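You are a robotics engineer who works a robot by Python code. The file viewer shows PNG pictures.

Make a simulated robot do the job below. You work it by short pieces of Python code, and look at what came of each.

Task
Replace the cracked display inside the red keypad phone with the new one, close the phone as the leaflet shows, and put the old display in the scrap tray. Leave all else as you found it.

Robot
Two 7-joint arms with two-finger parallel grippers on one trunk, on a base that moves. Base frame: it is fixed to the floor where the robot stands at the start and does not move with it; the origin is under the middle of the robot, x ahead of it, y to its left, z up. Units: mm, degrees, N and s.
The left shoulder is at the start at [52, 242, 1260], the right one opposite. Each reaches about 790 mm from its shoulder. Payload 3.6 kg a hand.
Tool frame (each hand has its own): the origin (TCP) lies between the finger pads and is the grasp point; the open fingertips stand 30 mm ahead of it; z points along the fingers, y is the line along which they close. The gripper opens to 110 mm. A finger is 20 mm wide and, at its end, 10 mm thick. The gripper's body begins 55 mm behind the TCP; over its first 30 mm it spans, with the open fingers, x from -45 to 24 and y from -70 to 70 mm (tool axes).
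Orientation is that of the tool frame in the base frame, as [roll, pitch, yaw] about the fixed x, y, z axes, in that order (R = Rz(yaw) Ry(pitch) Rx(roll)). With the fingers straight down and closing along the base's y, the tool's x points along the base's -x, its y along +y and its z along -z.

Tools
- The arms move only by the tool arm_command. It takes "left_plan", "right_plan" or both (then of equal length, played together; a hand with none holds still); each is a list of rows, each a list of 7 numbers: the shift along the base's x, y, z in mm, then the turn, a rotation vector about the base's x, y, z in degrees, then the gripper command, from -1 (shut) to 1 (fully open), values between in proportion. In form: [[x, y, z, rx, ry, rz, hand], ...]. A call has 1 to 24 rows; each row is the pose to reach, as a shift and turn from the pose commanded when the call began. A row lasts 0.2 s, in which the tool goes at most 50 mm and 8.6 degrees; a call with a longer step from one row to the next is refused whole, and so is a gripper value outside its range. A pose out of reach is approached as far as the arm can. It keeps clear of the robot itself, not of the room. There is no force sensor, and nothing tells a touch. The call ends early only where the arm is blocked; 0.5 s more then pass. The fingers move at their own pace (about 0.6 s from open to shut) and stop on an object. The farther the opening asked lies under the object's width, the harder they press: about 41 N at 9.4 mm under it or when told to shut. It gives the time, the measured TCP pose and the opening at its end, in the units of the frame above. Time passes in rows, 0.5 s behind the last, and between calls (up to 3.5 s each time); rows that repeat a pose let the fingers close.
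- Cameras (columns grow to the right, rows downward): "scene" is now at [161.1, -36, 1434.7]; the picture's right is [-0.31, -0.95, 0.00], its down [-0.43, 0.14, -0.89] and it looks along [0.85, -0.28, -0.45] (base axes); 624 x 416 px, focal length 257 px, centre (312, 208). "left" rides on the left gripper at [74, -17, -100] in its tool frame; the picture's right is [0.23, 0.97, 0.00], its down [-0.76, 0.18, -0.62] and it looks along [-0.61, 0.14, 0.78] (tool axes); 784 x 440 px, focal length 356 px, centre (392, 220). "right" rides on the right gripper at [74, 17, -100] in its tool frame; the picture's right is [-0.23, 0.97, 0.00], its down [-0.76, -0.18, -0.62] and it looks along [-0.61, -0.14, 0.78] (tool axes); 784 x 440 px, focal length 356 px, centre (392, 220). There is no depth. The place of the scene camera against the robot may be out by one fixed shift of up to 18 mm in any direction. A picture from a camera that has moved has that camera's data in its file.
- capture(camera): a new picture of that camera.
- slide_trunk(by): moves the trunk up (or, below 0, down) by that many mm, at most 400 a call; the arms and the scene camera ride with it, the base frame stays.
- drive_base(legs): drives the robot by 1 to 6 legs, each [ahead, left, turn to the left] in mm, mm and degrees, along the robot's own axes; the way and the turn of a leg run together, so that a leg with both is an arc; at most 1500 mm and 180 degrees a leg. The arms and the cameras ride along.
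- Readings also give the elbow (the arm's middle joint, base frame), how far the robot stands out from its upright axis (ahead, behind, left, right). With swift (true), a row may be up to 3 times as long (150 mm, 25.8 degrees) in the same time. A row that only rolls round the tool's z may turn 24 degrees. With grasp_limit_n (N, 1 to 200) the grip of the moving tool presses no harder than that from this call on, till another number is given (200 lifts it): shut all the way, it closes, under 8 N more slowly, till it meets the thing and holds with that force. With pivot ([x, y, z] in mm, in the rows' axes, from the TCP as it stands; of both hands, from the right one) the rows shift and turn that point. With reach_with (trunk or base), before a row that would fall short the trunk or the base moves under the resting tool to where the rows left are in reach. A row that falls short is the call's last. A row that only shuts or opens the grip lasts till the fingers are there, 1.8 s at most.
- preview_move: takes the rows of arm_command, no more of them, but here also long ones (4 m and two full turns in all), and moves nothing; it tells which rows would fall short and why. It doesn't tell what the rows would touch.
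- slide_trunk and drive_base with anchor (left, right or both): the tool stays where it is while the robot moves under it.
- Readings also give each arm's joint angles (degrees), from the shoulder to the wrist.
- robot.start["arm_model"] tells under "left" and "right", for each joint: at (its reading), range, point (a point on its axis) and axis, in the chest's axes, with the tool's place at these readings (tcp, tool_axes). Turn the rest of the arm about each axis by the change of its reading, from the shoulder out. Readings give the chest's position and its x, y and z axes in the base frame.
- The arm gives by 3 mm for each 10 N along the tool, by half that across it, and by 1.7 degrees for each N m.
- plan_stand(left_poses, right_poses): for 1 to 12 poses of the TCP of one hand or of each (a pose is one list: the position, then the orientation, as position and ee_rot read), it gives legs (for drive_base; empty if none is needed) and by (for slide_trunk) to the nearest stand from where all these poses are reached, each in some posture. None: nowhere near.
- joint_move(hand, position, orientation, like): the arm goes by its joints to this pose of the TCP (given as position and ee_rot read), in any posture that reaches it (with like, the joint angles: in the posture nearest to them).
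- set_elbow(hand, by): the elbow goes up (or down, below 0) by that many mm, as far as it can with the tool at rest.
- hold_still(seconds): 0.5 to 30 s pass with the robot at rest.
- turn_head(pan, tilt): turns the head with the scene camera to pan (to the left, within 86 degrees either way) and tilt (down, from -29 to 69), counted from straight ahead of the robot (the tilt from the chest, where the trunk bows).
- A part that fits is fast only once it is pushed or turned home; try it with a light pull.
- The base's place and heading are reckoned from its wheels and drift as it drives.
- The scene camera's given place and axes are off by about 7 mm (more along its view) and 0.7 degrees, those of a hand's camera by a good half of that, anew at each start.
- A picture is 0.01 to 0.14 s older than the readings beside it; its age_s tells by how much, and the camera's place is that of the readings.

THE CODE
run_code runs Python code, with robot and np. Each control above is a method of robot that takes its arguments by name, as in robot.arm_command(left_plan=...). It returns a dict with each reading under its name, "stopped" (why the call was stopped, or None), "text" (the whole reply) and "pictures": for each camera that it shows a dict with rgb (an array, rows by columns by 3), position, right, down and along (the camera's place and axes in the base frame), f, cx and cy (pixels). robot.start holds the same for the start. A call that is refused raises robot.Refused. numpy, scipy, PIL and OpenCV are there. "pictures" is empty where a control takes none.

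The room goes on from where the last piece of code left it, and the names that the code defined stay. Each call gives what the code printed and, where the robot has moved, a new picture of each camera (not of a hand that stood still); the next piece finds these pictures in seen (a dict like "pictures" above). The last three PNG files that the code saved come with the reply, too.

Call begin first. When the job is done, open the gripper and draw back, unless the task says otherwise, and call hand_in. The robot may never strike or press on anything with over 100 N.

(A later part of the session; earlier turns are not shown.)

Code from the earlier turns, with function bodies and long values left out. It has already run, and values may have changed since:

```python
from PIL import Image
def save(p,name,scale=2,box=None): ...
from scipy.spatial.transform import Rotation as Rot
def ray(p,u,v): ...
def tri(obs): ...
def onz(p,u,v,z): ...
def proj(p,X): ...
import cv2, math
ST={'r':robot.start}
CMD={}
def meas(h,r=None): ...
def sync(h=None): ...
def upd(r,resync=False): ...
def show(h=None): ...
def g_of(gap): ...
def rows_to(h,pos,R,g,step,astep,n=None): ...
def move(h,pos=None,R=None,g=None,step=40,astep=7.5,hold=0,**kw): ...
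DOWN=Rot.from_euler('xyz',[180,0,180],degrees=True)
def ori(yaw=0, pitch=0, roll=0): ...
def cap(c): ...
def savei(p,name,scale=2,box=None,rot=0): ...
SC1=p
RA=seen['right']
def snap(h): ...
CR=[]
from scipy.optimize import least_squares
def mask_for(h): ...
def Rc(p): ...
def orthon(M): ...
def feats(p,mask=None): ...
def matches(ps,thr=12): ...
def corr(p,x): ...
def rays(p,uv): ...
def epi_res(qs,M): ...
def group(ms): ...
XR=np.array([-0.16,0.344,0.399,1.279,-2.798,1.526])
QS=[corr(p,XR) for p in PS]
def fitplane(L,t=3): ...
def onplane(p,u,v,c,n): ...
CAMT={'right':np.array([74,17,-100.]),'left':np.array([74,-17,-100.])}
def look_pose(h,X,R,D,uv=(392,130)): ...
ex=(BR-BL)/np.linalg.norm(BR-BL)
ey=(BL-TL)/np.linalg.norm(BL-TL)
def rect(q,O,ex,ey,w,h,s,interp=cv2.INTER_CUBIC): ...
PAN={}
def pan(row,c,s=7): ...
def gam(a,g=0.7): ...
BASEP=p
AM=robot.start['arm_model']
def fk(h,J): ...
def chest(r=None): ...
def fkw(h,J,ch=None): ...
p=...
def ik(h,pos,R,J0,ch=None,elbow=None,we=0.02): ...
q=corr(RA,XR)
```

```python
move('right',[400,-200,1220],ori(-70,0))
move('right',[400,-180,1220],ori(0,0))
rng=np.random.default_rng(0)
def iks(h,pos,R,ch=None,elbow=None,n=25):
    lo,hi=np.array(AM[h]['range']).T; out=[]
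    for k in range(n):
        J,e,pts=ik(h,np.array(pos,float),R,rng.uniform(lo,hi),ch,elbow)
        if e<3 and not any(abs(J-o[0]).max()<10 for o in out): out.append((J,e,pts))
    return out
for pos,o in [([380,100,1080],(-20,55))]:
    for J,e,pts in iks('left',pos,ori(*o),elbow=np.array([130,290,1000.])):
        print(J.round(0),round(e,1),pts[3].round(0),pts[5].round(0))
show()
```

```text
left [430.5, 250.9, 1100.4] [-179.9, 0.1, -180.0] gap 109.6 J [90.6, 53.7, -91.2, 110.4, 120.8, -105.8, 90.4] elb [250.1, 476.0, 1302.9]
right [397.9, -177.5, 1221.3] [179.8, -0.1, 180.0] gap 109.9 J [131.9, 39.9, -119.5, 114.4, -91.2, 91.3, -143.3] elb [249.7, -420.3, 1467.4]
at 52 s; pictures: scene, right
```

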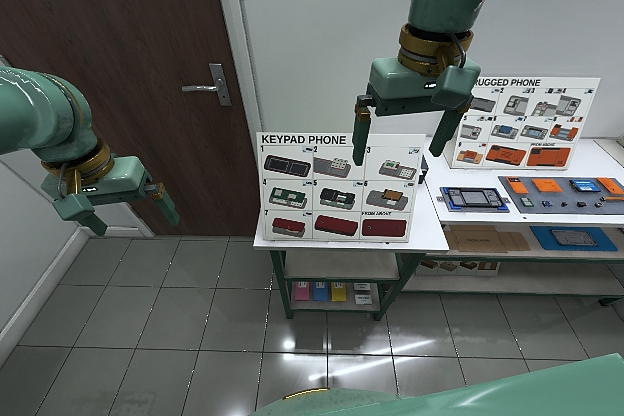

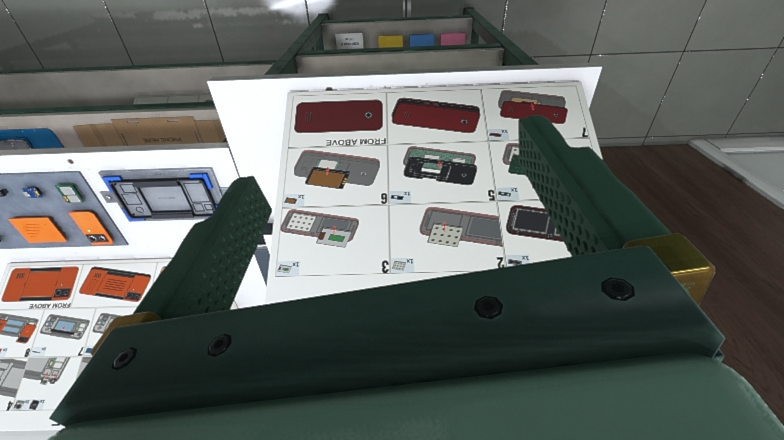

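```python
for pos,o in [([400,40,1000],(-30,55)),([380,60,1000],(-20,30)),([400,100,960],(-30,60))]:
    print(pos,o)
    for J,e,pts in iks('left',pos,ori(*o),elbow=np.array([130,290,1000.]),n=12):
        print(J.round(0),round(e,1),pts[3].round(0),pts[5].round(0))
r=upd(robot.set_elbow(hand='left',by=-200)); show('left'); print(r['text'][-420:])
```

```text
[400, 40, 1000] (-30, 55)
[  8.  19. -42. 125.  20. -73.  42.] 0.0 [  84.  325. 1018.] [ 265.  118. 1109.]
[  14.   25.  -50.  125.  158.   73. -169.] 0.0 [ 112.  352. 1033.] [ 265.  118. 1109.]
[380, 60, 1000] (-20, 30)
[  34.   25.  -61.  125.  160.  115. -169.] 0.0 [ 202.  352. 1073.] [ 291.   93. 1164.]
[ 104.   15. -134.  125. -161.   67.  -85.] 0.7 [ 345.  304. 1355.] [ 292.   92. 1166.]
[ 16.  11. -41. 125. 142. 123. 163.] 0.0 [ 129.  284. 1019.] [ 291.   93. 1165.]
[  16.   11.  -41.  125.   48. -123.   69.] 0.0 [ 129.  284. 1020.] [ 291.   93. 1165.]
[400, 100, 960] (-30, 60)
[ -4.  24. -30. 121.  19. -49.  25.] 0.1 [  26.  353. 1025.] [ 258.  182. 1055.]
left [430.2, 250.7, 1100.2] [-179.7, 0.0, -180.0] gap 109.6 J [51.4, 40.9, -38.8, 110.5, 137.7, -161.3, 121.3] elb [239.9, 431.4, 1169.2]
 -0.2, 179.7]
right_finger_gap: 109.9
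right_joint angles: [131.8, 39.9, -119.5, 114.4, -91.3, 91.3, -143.0]
right_elbow: [249.7, -420.3, 1467.4]
trunk travel left (down, up): [-431.0, 332.0]
robot x, y, heading: [-1.7, 1.4, 0.1]
stands out: [489.0, 270.0, 510.0, 495.0]
chest position: [20.4, -0.7, 1318.4]
chest axes: [[0.9984, 0.0001, -0.0562], [-0.0001, 1.0, 0.0], [0.0562, 0.0, 0.9984]]
head pan, tilt: [-10.1, 50.1]
at 54 s; pictures: scene
```

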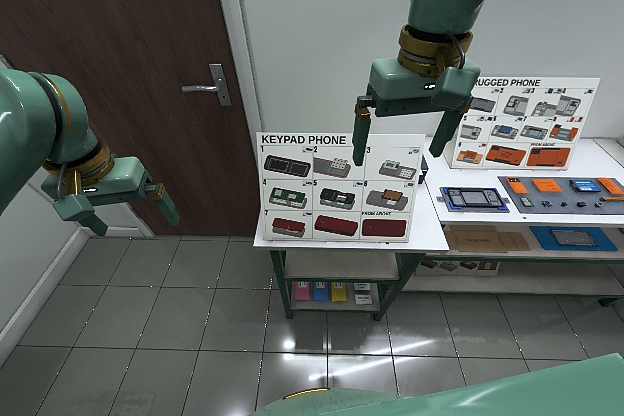

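```python
r=upd(robot.drive_base(legs=[[100,520,0]]),True); print(r['text'])
def rpose():
    x,y,hd=ST['r']['robot x, y, heading']; return np.array([x,y,0]),Rot.from_euler('z',hd,degrees=True)
b,B=rpose()
r=upd(robot.joint_move(hand='left',position=[float(v) for v in b+B.apply([420,90,1020])],orientation=[float(v) for v in (B*ori(-30,55)).as_euler('xyz',degrees=True)],like=[8,19,-42,125,20,-73,42]),True)
show(); print(r['stands out'])
r=upd(robot.turn_head(pan=-35,tilt=45))
p=cap('scene'); save(p,'a.png',2.5); SC2=p
```

```text
time_s: 57.4
left_position: [534.2, 765.6, 1100.5]
left_ee_rot: [-179.9, 0.0, 179.8]
left_finger_gap: 109.6
left_joint angles: [51.6, 41.0, -39.2, 110.5, 137.5, -161.1, 121.3]
left_elbow: [343.6, 950.8, 1169.3]
right_position: [500.5, 337.0, 1220.8]
right_ee_rot: [179.8, -0.2, 179.6]
right_finger_gap: 109.9
right_joint angles: [131.8, 39.9, -119.5, 114.4, -91.2, 91.3, -143.0]
right_elbow: [353.1, 94.7, 1465.1]
trunk travel left (down, up): [-431.0, 332.0]
robot x, y, heading: [102.2, 518.1, -0.3]
stands out: [489.0, 276.0, 511.0, 495.0]
chest position: [124.2, 516.8, 1317.6]
chest axes: [[0.9984, -0.0023, -0.0565], [0.0022, 1.0, -0.0006], [0.0565, 0.0005, 0.9984]]
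head pan, tilt: [-10.1, 50.1]
left [521.8, 604.9, 1019.6] [179.8, 55.0, 149.5] gap 109.6 J [12.3, 29.7, -39.3, 127.8, 29.9, -71.9, 43.9] elb [210.2, 893.8, 1045.1]
right [499.2, 336.6, 1219.9] [179.8, -0.2, 179.6] gap 109.9 J [131.8, 39.9, -119.5, 114.4, -91.2, 91.3, -143.1] elb [353.1, 94.7, 1465.1]
[478.0, 276.0, 454.0, 495.0]
at 61 s; pictures: scene, right, left, a.png
```

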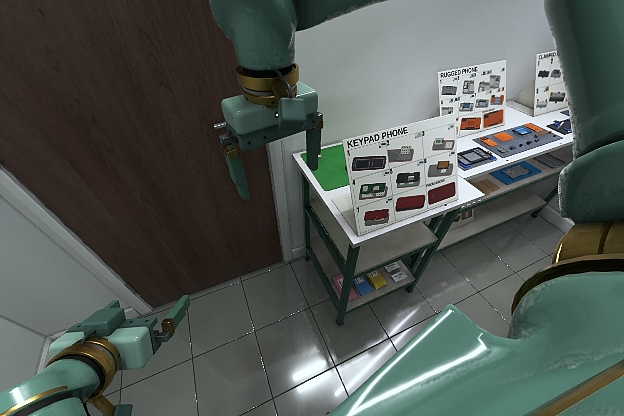

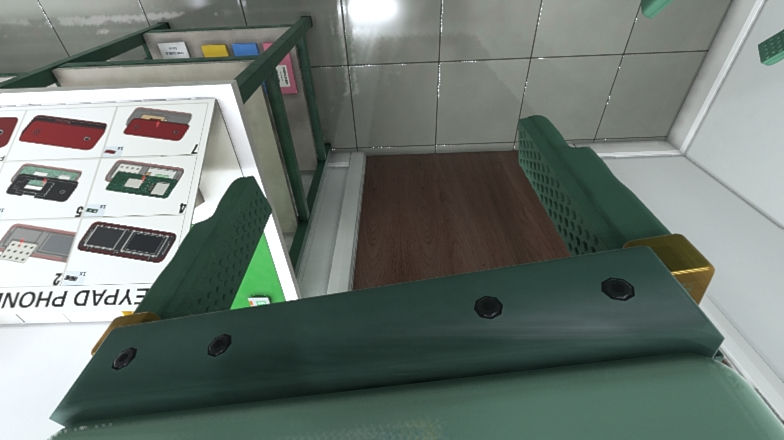

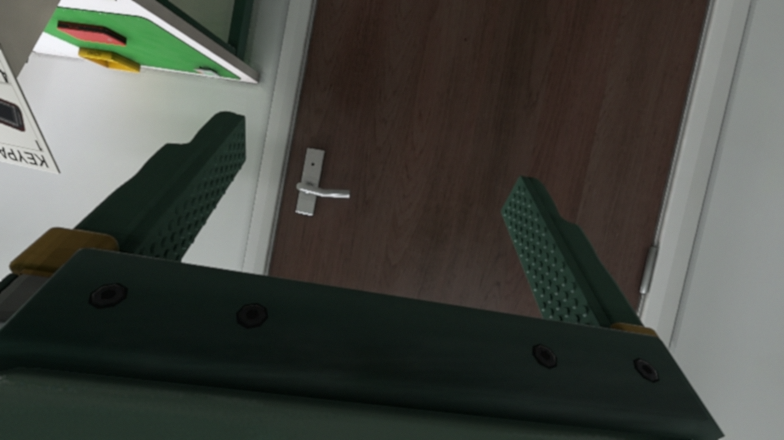

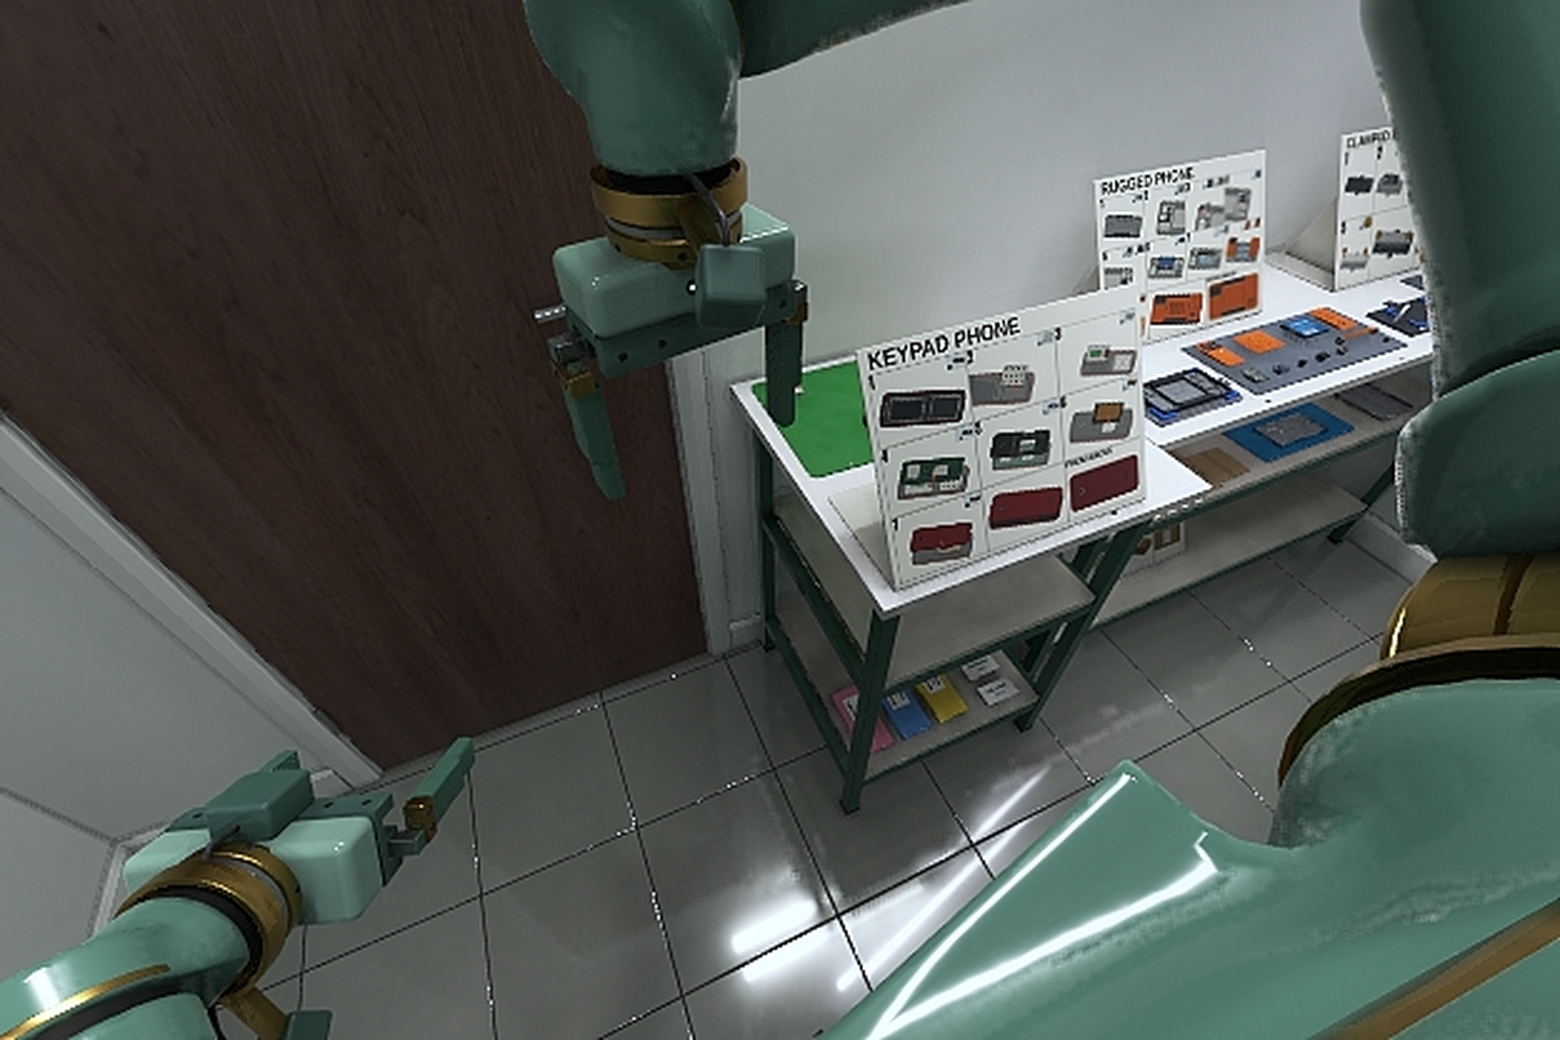

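```python
RH=-11.5
RM=Rot.from_euler('z',RH,degrees=True)
def room(X): return RM.inv().apply(np.array(X,float)).round(1)
def base(X): return RM.apply(np.array(X,float))
q=corr(seen['right'],XR); l=seen['left']
print('leg',room(onz(q,312,17,0)),room(onz(q,311,27,0)),room(onz(q,329,145,0)),'table FL',room(onz(q,232,81,799)),'edge',room(onz(q,299,297,799)))
print('door foot',room(onz(q,367,155,0)),room(onz(q,515,151,0)),'skirt',room(onz(q,340,152,0)))
print('handle tip',room(tri([(l,349,194),(SC2,535/2.5,317/2.5)])[0]))
hq=corr(RA,XR)
print('handle tip2',tri([(l,349,194),(hq,737,174)]),room(tri([(l,349,194),(hq,737,174)])[0]),'root',room(tri([(l,301,188),(hq,668,184)])[0]))
print('wedge foot',room(onz(SC2,828/2.5,497/2.5,799)),'mat corner',room(onz(SC2,810/2.5,478/2.5,799)),'tblFL',room(onz(SC2,884/2.5,612/2.5,799)),room(onz(SC2,731/2.5,385/2.5,799)))
```

```text
leg [545.2 182.7   0. ] [573.9 174.3   0. ] [1000.3  170.9    0. ] table FL [499.6 207.6 799. ] edge [972.7 208.  799. ]
door foot [1052.   320.6    0. ] [1060.1  930.6    0. ] skirt [1033.5  211.2    0. ]
handle tip [1036.1  469.8 1015.7]
handle tip2 (array([1067.9,  280.5, 1020. ]), [6.0, 6.0]) [ 990.5  487.8 1020. ] root [ 993.7  372.6 1020.9]
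wedge foot [740.6 144.  799. ] mat corner [790.1 150.1 799. ] tblFL [521.7 175.1 799. ] [1079.7  171.4  799. ]
at 61 s; pictures: none, as the robot has not moved
```

```python
b,B=rpose()
def jm(h,pos,R,like=None):
    kw={} if like is None else {'like':[float(v) for v in like]}
    r=upd(robot.joint_move(hand=h,position=[float(v) for v in pos],orientation=[float(v) for v in R.as_euler('xyz',degrees=True)],**kw))
    sync(h); return r
pos=b+B.apply([20,400,600]); R=B*ori(0,10)
sol=iks('left',pos,R,elbow=b+B.apply([-80,330,1030.]),n=10)
for J,e,pts in sol: print(J.round(0),round(e,1),(pts[3]-b).round(0),(pts[5]-b).round(0))
```

```text
[ 18.  -2. 136.  57. 161.  61.  29.] 0.1 [  99.  249. 1008.] [-11. 400. 787.]
[-31.  15.   7.  57.  57. -24. -38.] 0.0 [-104.  325. 1051.] [-11. 400. 787.]
[156. 144. 141.  57.  -6.  -8.  61.] 0.0 [ -61.  409. 1072.] [-11. 400. 787.]
[ -31.   15.    7.   57. -135.   24.  130.] 0.0 [-104.  325. 1051.] [-11. 400. 787.]
at 61 s; pictures: none, as the robot has not moved
```

```python
r=jm('left',pos,R,[-31,15,7,57,57,-24,-38]); show('left'); print(r['stands out'])
move('right',b+B.apply([340,-200,1230]),B*ori(0,0))
def drive_to(cx,cy,phi,**kw):
    b,B=rpose(); t=base([cx,cy,0]); d=B.inv().apply(t-b); hd=ST['r']['robot x, y, heading'][2]; turn=RH+phi-hd
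    legs=[[float(d[0]),float(d[1]),0.]]
    if abs(turn)>0.7:
        d=Rot.from_euler('z',RH+phi,degrees=True).inv().apply(t-b)
        legs=[[0,0,float(turn)],[float(d[0]),float(d[1]),0.]]
    r=upd(robot.drive_base(legs=legs,**kw),True); b,B=rpose(); print('stand',room(b),r['robot x, y, heading'][2]-RH,r['stands out']); return r
r=drive_to(480,580,-40)
r=upd(robot.turn_head(pan=-20,tilt=55))
show()
```

```text
left [123.2, 916.7, 599.6] [-180.0, 10.1, 179.7] gap 109.6 J [-30.9, 16.5, 4.5, 56.6, 57.8, -22.1, -36.8] elb [-0.6, 850.2, 1053.0]
[456.0, 276.0, 471.0, 495.0]
stand [486.2 573.3   0. ] -40.2 [398.0, 304.0, 472.0, 529.0]
left [918.8, 701.4, 599.4] [-180.0, 10.1, 128.3] gap 109.6 J [-30.9, 16.5, 4.7, 56.7, 57.5, -22.2, -36.4] elb [790.5, 752.4, 1053.4]
right [646.3, 75.0, 1231.8] [-180.0, 0.0, 128.2] gap 109.9 J [137.5, 48.0, -118.9, 127.1, -91.8, 94.2, -139.0] elb [366.1, 18.5, 1465.4]
at 72 s; pictures: scene, right, left
```

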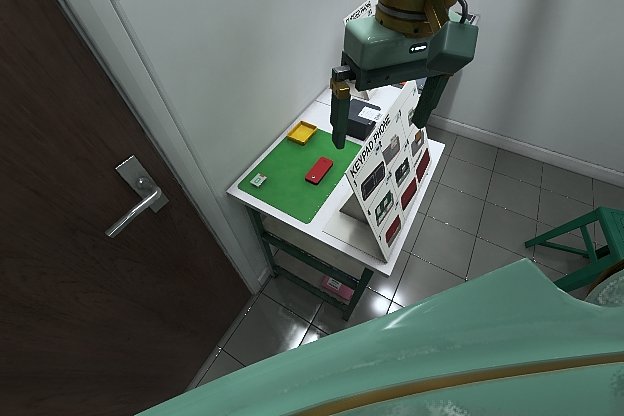

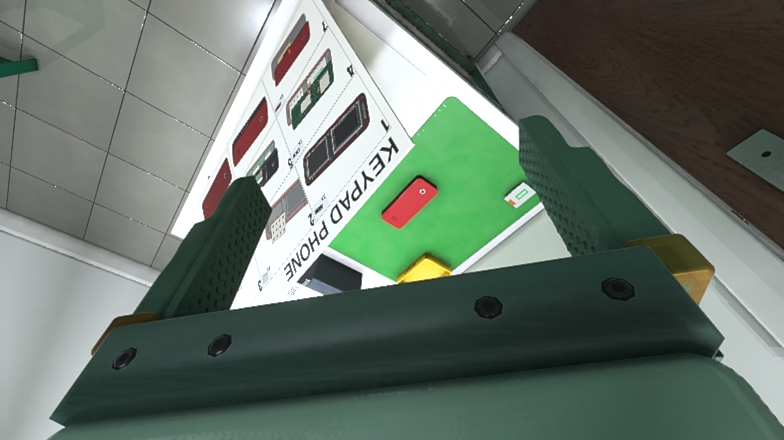

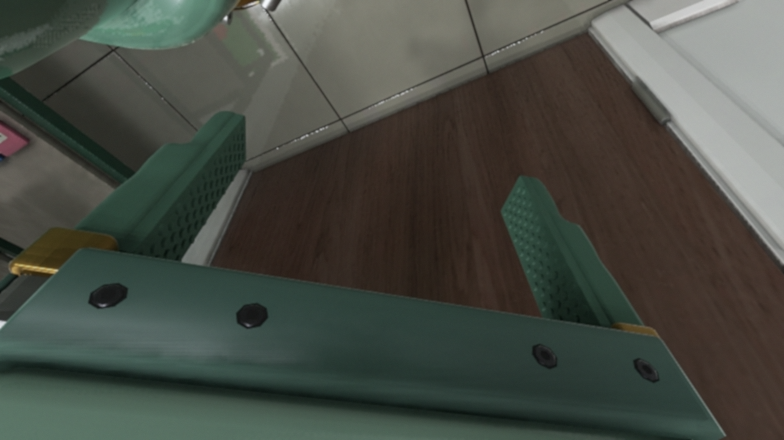

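```python
q=corr(seen['right'],XR)
print('phone',room(onz(q,410,201,815)),'leafTL',room(onz(q,414,144,1063)),'mat corner',room(onz(q,452,94,801)),'disp',room(onz(q,519,194,803)),'tbl edge',room(onz(q,440,55,799)),room(onz(q,500,107,799)),'back',room(onz(q,452,272,799)),room(onz(q,543,208,799)))
r=drive_to(640,500,-40); show()
```

```text
phone [822.  -10.7 815. ] leafTL [ 669.3  169.6 1063. ] mat corner [758.4 172.  801. ] disp [976.6 110.2 803. ] tbl edge [708.8 202.  799. ] [831.7 200.1 799. ] back [1020.5 -114.5  799. ] [1040.5  114.2  799. ]
stand [639.5 505.2   0. ] -39.7 [399.0, 312.0, 472.0, 529.0]
left [1054.5, 598.9, 599.1] [180.0, 10.0, 128.5] gap 109.6 J [-30.9, 16.5, 4.7, 56.7, 57.5, -22.2, -36.4] elb [922.4, 652.9, 1054.3]
right [781.6, -23.8, 1232.7] [-180.0, 0.0, 128.2] gap 109.9 J [137.5, 47.9, -118.9, 127.1, -91.8, 94.2, -139.0] elb [501.9, -85.3, 1465.6]
at 74 s; pictures: scene, right, left
```

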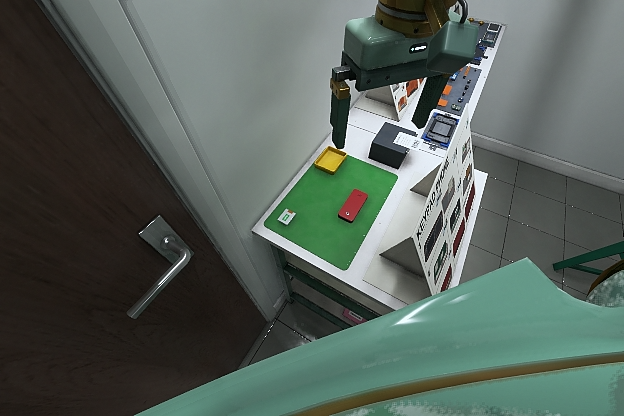

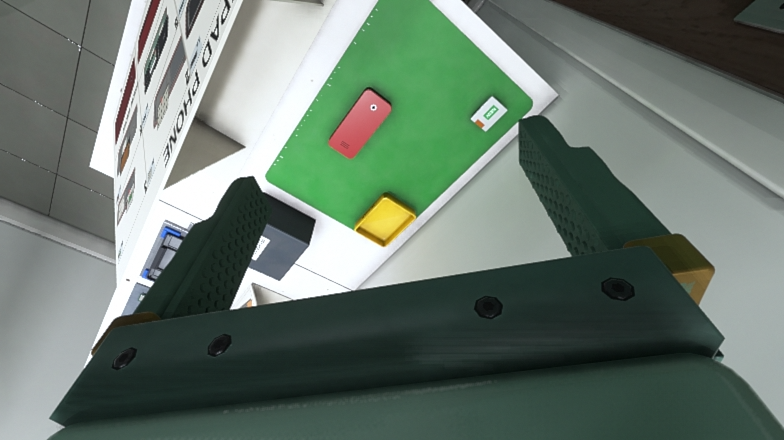

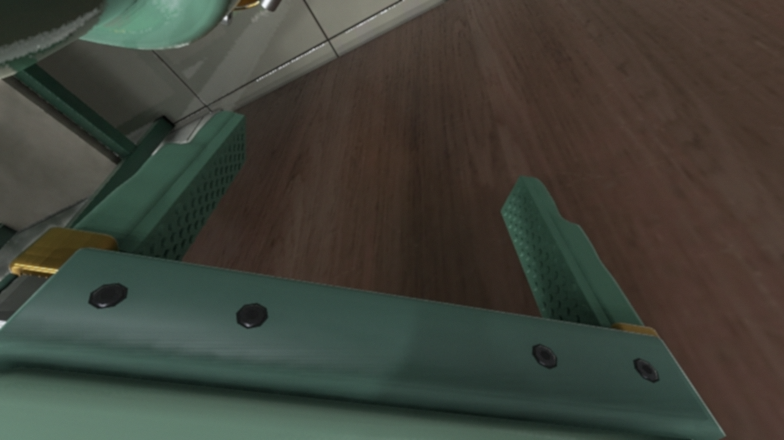

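```python
def rori(yaw=0,pitch=0,roll=0): return RM*ori(yaw,pitch,roll)
def d_leaf(P):
    P=np.atleast_2d(P); T=np.array([[515,799],[670,1067],[722,799.]])
    q=P[:,[0,2]]; ds=[]
    for a,b in ((0,1),(1,2)):
        e=T[b]-T[a]; t=np.clip((q-T[a])@e/(e@e),0,1); ds.append(np.linalg.norm(q-T[a]-t[:,None]*e,axis=1))
    d=np.min(ds,0)
    ins=(q[:,1]<799+(q[:,0]-515)*268/155)&(q[:,1]<799+(722-q[:,0])*268/52); d[ins]=0
    dy=np.maximum(0,np.maximum(P[:,1]-180,-248-P[:,1])); return np.hypot(d,dy)
def d_box(P,lo,hi): return np.linalg.norm(np.maximum(0,np.maximum(np.array(lo)-P,P-np.array(hi))),axis=1)
def spheres(h,p,R,pts):
    S=[]
    for a,b,ra in ((1,3,66),(3,5,48),(5,6,52)):
        for t in np.linspace(0,1,9): S.append(list(pts[a]*(1-t)+pts[b]*t)+[ra])
    S.append(list(pts[3])+[72]); S.append(list(pts[5])+[58])
    for x in (-33,12):
        for y in (-60,-20,20,60):
            for z in (-65,-100): S.append(list(p+R.apply([x,y,z]))+[16])
    S.append(list(p+R.apply(CAMT[h]+[5,0,-8]))+[27])
    S=np.array(S); S[:,:3]=RM.inv().apply(S[:,:3]); return S
def clear(h,J=None,ch=None):
    J=ST['r'][h+'_joint angles'] if J is None else J
    p,R,pts=fkw(h,J,ch); S=spheres(h,p,R,pts); P=S[:,:3]; ra=S[:,3]
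    return dict(leaf=round((d_leaf(P)-ra).min()),wall=round((1048-P[:,0]-ra).min()),handle=round((d_box(P,[985,355,995],[1060,500,1045])-ra).min()),table=round((d_box(P,[500,-360,0],[1050,205,801])-ra).min()),box=round((d_box(P,[730,-360,790],[890,-200,890])-ra).min()))
print(clear('right'),clear('left'))
J0=np.array(ST['r']['right_joint angles'])
def sim(h,path,J=None,ch=None):
    J=np.array(ST['r'][h+'_joint angles']) if J is None else J
    for P,R in path:
        J,e,pts=ik(h,base(P),R,J,ch); print(P,J.round(0),round(e,1),room(pts[3]).round(0),clear(h,J,ch))
    return J
sim('right',[([820,60,1100],rori(-70)),([825,0,950],rori(-90)),([825,-20,835],rori(-90)),([825,0,835],rori(0)),([900,100,835],rori(0)),([976,110,835],rori(0)),([940,-60,835],rori(-90)),([960,-130,860],rori(-30,20))]);
```

```text
{'leaf': 221, 'wall': 196, 'handle': 338, 'table': 458, 'box': 471} {'leaf': 501, 'wall': 63, 'handle': 269, 'table': 519, 'box': 898}
[820, 60, 1100] [ 116.   45. -125.  112. -103.   80. -112.] 0.0 [ 559.   -7. 1396.] {'leaf': 117, 'wall': 144, 'handle': 294, 'table': 348, 'box': 329}
[825, 0, 950] [  94.   41. -126.   91. -107.   64.  -98.] 0.0 [ 588.  -11. 1305.] {'leaf': 67, 'wall': 147, 'handle': 284, 'table': 198, 'box': 193}
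[825, -20, 835] [  77.   33. -123.   68. -103.   54. -105.] 0.0 [ 617.   12. 1224.] {'leaf': 29, 'wall': 147, 'handle': 306, 'table': 83, 'box': 131}
[825, 0, 835] [  87.   27. -144.   80. -102.   37. -169.] 9.7 [ 650.   16. 1264.] {'leaf': 15, 'wall': 177, 'handle': 301, 'table': 79, 'box': 137}
[900, 100, 835] [  86.   10. -144.   73.  -90.   41. -169.] 1.7 [ 725.   69. 1256.] {'leaf': 96, 'wall': 93, 'handle': 193, 'table': 83, 'box': 226}
[976, 110, 835] [  83.    1. -140.   60.  -90.   45. -169.] 14.4 [ 754.  107. 1238.] {'leaf': 118, 'wall': 36, 'handle': 165, 'table': 82, 'box': 254}
[940, -60, 835] [  69.    4. -133.   11.  -67.   65. -142.] 14.8 [ 728.  117. 1169.] {'leaf': 45, 'wall': 44, 'handle': 300, 'table': 87, 'box': 102}
[960, -130, 860] [  75.   19. -124.   38.  -90.   34. -169.] 21.1 [ 683.   52. 1208.] {'leaf': 69, 'wall': 46, 'handle': 370, 'table': 102, 'box': 52}
at 74 s; pictures: none, as the robot has not moved
```

```python
def mv(P=None,R=None,h='right',**kw):
    r=move(h,None if P is None else base(P),R,**kw); return r
def where(h='right'):
    p,R=meas(h); e=(RM.inv()*R*DOWN.inv()).as_euler('xyz',degrees=True)
    print(h,room(p),'rpy',e.round(1),'gap',ST['r'][h+'_finger_gap'],'J',ST['r'][h+'_joint angles'],clear(h))
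mv([830,70,1120],rori(-90)); where()
mv([850,30,980],rori(-90)); where()
V=[snap('right')]
mv([840,0,900],rori(-90)); where()
V.append(snap('right'))
savei(V[0],'a.png',2,rot=180); savei(V[1],'b.png',2,rot=180)
```

```text
right [ 829.3   69.8 1118.9] rpy [ -0.4  -0.1 -90.1] gap 109.9 J [117.8, 42.5, -122.9, 111.4, -101.9, 82.6, -92.1] {'leaf': 137, 'wall': 143, 'handle': 280, 'table': 367, 'box': 362}
right [851.3  29.2 977.5] rpy [ -0.4  -0.2 -90. ] gap 109.9 J [98.3, 36.2, -125.9, 93.4, -105.8, 67.4, -93.3] {'leaf': 98, 'wall': 121, 'handle': 247, 'table': 226, 'box': 235}
right [ 8.403e+02 -4.000e-01  8.992e+02] rpy [ -0.3  -0.1 -90. ] gap 109.9 J [87.3, 34.7, -125.7, 81.0, -105.0, 59.7, -98.5] {'leaf': 73, 'wall': 132, 'handle': 275, 'table': 148, 'box': 169}
at 78 s; pictures: scene, right, a.png, b.png
```

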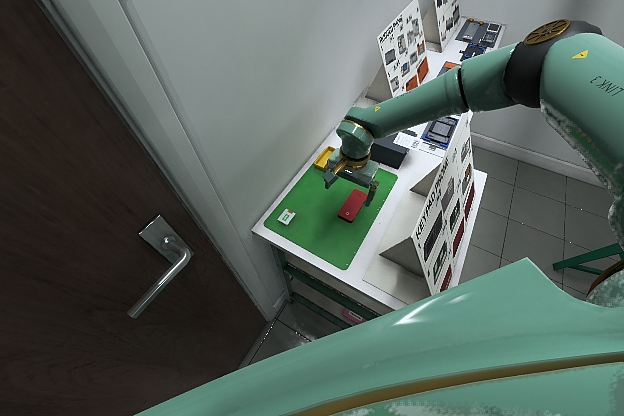

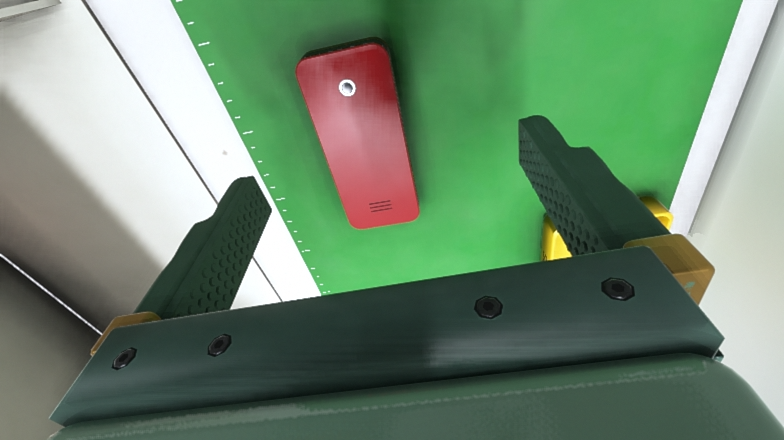

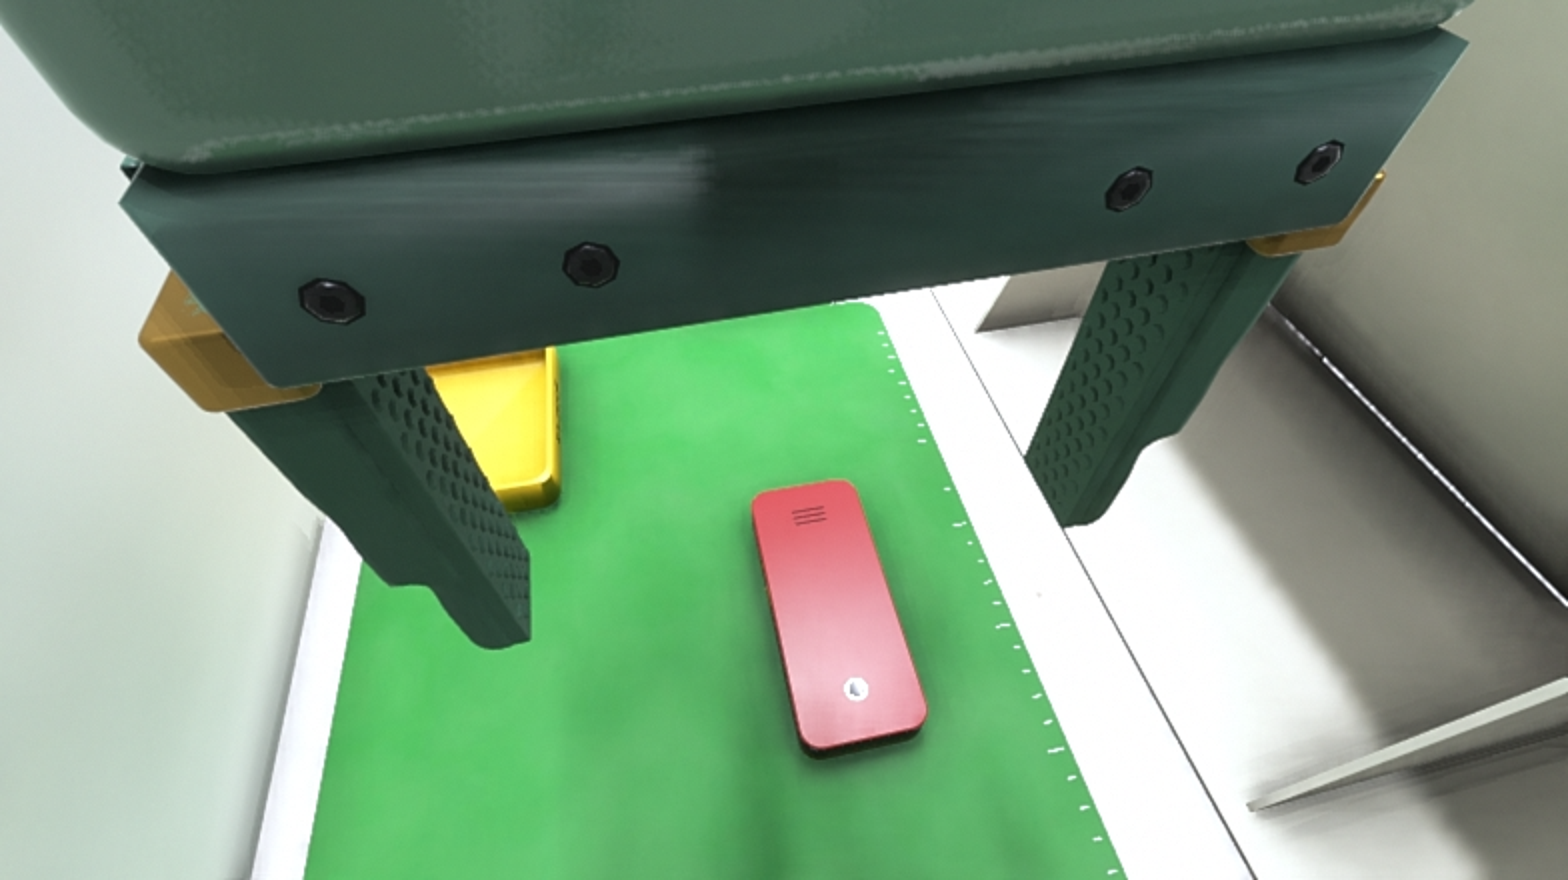

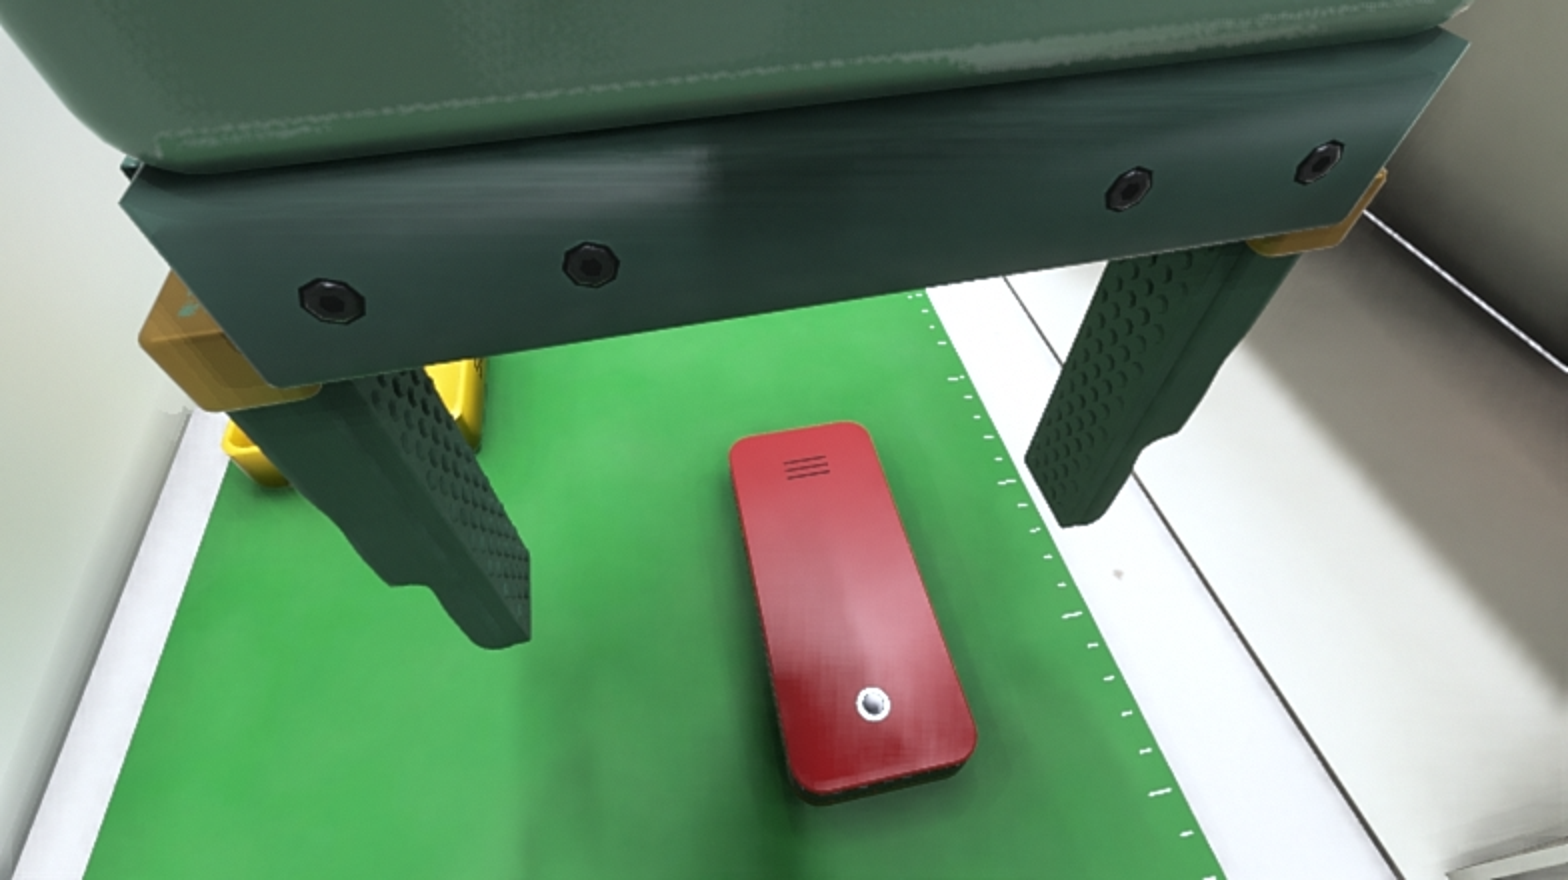

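```python
np.set_printoptions(suppress=True,precision=2,linewidth=160)
def info(p): 
    print('  cam in tool',p['R'].inv().apply(p['position']-p['tcp']).round(2),Rot.from_matrix(p['R'].inv().as_matrix()@orthon(Rc(p))).as_euler('xyz',degrees=True).round(2),'cam',room(p['position']),'tcp',room(p['tcp']),p['age_s'])
for p in V+CR: info(p)
for k in range(3):
    upd(robot.hold_still(seconds=0.7)); info(snap('right'))
mv([850,0,900]); info(snap('right'))
for k in range(3):
    upd(robot.hold_still(seconds=0.7)); info(snap('right'))
print(robot.capture(camera='right')['text'])
```

```text
cam in tool [  73.39   18.17 -101.19] [-38.46  -0.   103.19] cam [ 870.1  102.9 1078.3] tcp [851.3  29.2 977.5] 0.021
  cam in tool [  74.12   18.54 -101.93] [-38.47  -0.   103.17] cam [ 859.4   73.9 1000.9] tcp [840.3  -0.4 899.2] 0.023
  cam in tool [  73.08   18.12 -101.28] [-38.65  -0.07 103.25] cam [ 428.7  -90.  1301.9] tcp [ 502.1 -104.5 1200.3] 0.033
  cam in tool [  73.07   16.41 -100.41] [-38.57  -0.02 103.27] cam [ 369.   -27.3 1207.4] tcp [ 465.7  -38.6 1128.6] 0.018
  cam in tool [ 73.57  17.27 -99.34] [-38.73  -0.06 103.05] cam [ 405.3 -211.2 1208.2] tcp [ 493.3 -167.4 1131.2] 0.037
  cam in tool [  73.48   18.26 -102.17] [-38.51  -0.03 103.24] cam [ 406.8   98.7 1219.3] tcp [ 483.8   36.1 1139.8] 0.041
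  cam in tool [ 71.67  17.29 -99.87] [-38.56  -0.09 103.02] cam [ 366.8  -76.4 1119.4] tcp [ 468.7  -88.7 1049.6] 0.028
  cam in tool [  74.09   18.3  -101.96] [-38.44   0.05 103.17] cam [ 859.4   74.1 1001.2] tcp [840.5  -0.3 899.6] 0.024
  cam in tool [  74.11   18.4  -101.86] [-38.44   0.04 103.17] cam [ 859.4   74.1 1001.2] tcp [840.4  -0.3 899.7] 0.025
  cam in tool [  74.11   18.4  -101.96] [-38.44   0.04 103.17] cam [ 859.4   74.1 1001.2] tcp [840.4  -0.3 899.6] 0.026
  cam in tool [  74.41   16.81 -101.25] [-38.53   0.01 103.21] cam [ 868.1   74.1 1001.6] tcp [850.7  -0.7 900.7] 0.027
  cam in tool [  74.41   16.81 -101.35] [-38.51   0.03 103.24] cam [ 867.7   73.9 1001.5] tcp [850.3  -0.9 900.5] 0.028
  cam in tool [  74.43   16.91 -101.25] [-38.51   0.04 103.24] cam [ 867.7   73.9 1001.5] tcp [850.2  -0.9 900.6] 0.029
  cam in tool [  74.41   16.81 -101.25] [-38.51   0.04 103.24] cam [ 867.7   73.9 1001.5] tcp [850.3  -0.9 900.6] 0.03
taken
at 83 s; pictures: scene, right
```

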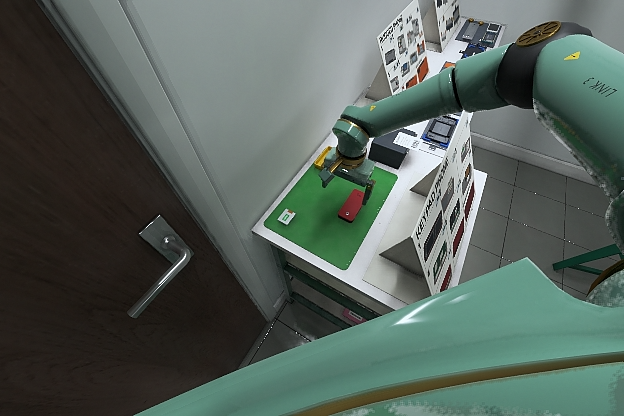

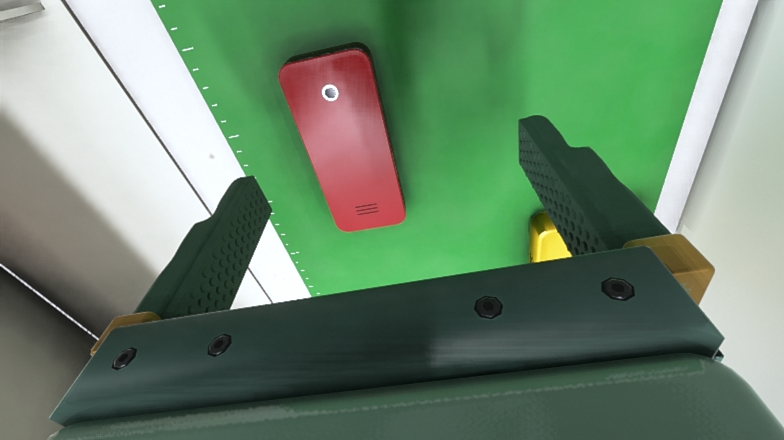

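```python
def snap(h='right',settle=0):
    if settle: upd(robot.hold_still(seconds=settle))
    r=robot.capture(camera=h); p=dict(r['pictures'][h]); rr=ST['r']
    p['tcp']=np.array(rr[h+'_position'],float); p['R']=Rot.from_euler('xyz',rr[h+'_ee_rot'],degrees=True); p['hand']=h
    p['cmd']=(CMD[h][0].copy(),CMD[h][1]); p['gap']=rr[h+'_finger_gap']; p['J']=np.array(rr[h+'_joint angles']); p['ch']=chest()
    return p
W=[snap()]
for P,o in [([840,0,880],(-50,0)),([830,-10,880],(-130,0)),([830,0,880],(-180,0)),([835,10,890],(-225,0)),([835,10,890],(-270,0)),([850,60,930],(-180,0))]:
    mv(P,rori(*o)); W.append(snap(settle=0.5)); where()
def sheet(ps,name,scale=1.2,box=(100,0,684,300),cols=3):
    ims=[np.asarray(Image.fromarray(np.asarray(p['rgb']).astype('uint8')).crop(box).resize((int((box[2]-box[0])*scale),int((box[3]-box[1])*scale)),Image.BICUBIC)) for p in ps]
    while len(ims)%cols: ims.append(ims[0]*0)
    Image.fromarray(np.vstack([np.hstack(ims[i:i+cols]) for i in range(0,len(ims),cols)])).save(name)
sheet(W[1:],'a.png',1.6,cols=2)
```

```text
right [838.1   1.4 878.4] rpy [  0.   0. -50.] gap 109.9 J [84.6, 33.5, -125.9, 78.4, -104.5, 57.0, -138.1] {'leaf': 65, 'wall': 127, 'handle': 308, 'table': 127, 'box': 133}
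right [828.6  -9.9 877.8] rpy [   0.    -0.1 -130.1] gap 109.9 J [80.7, 37.2, -118.7, 78.3, -110.3, 61.7, -61.7] {'leaf': 51, 'wall': 128, 'handle': 300, 'table': 127, 'box': 123}
right [830.8  -0.4 879.2] rpy [  -0.1   -0.2 -179.9] gap 109.9 J [77.4, 38.4, -113.0, 80.1, -116.0, 65.7, -11.4] {'leaf': 46, 'wall': 113, 'handle': 311, 'table': 127, 'box': 135}
right [835.2   9.5 888.1] rpy [ -0.1  -0.1 135.1] gap 109.9 J [74.7, 39.6, -106.7, 82.6, -121.5, 71.1, 33.4] {'leaf': 46, 'wall': 144, 'handle': 293, 'table': 137, 'box': 151}
right [834.1   9.  889.2] rpy [-0.  -0.3 89.9] gap 109.9 J [70.1, 40.4, -99.4, 82.5, -126.6, 75.4, 76.0] {'leaf': 37, 'wall': 139, 'handle': 310, 'table': 136, 'box': 141}
right [849.9  58.5 927.6] rpy [ -0.   -0.1 180. ] gap 109.9 J [83.6, 37.1, -113.6, 93.3, -120.6, 72.3, 0.5] {'leaf': 87, 'wall': 93, 'handle': 251, 'table': 177, 'box': 208}
at 98 s; pictures: scene, right, a.png
```

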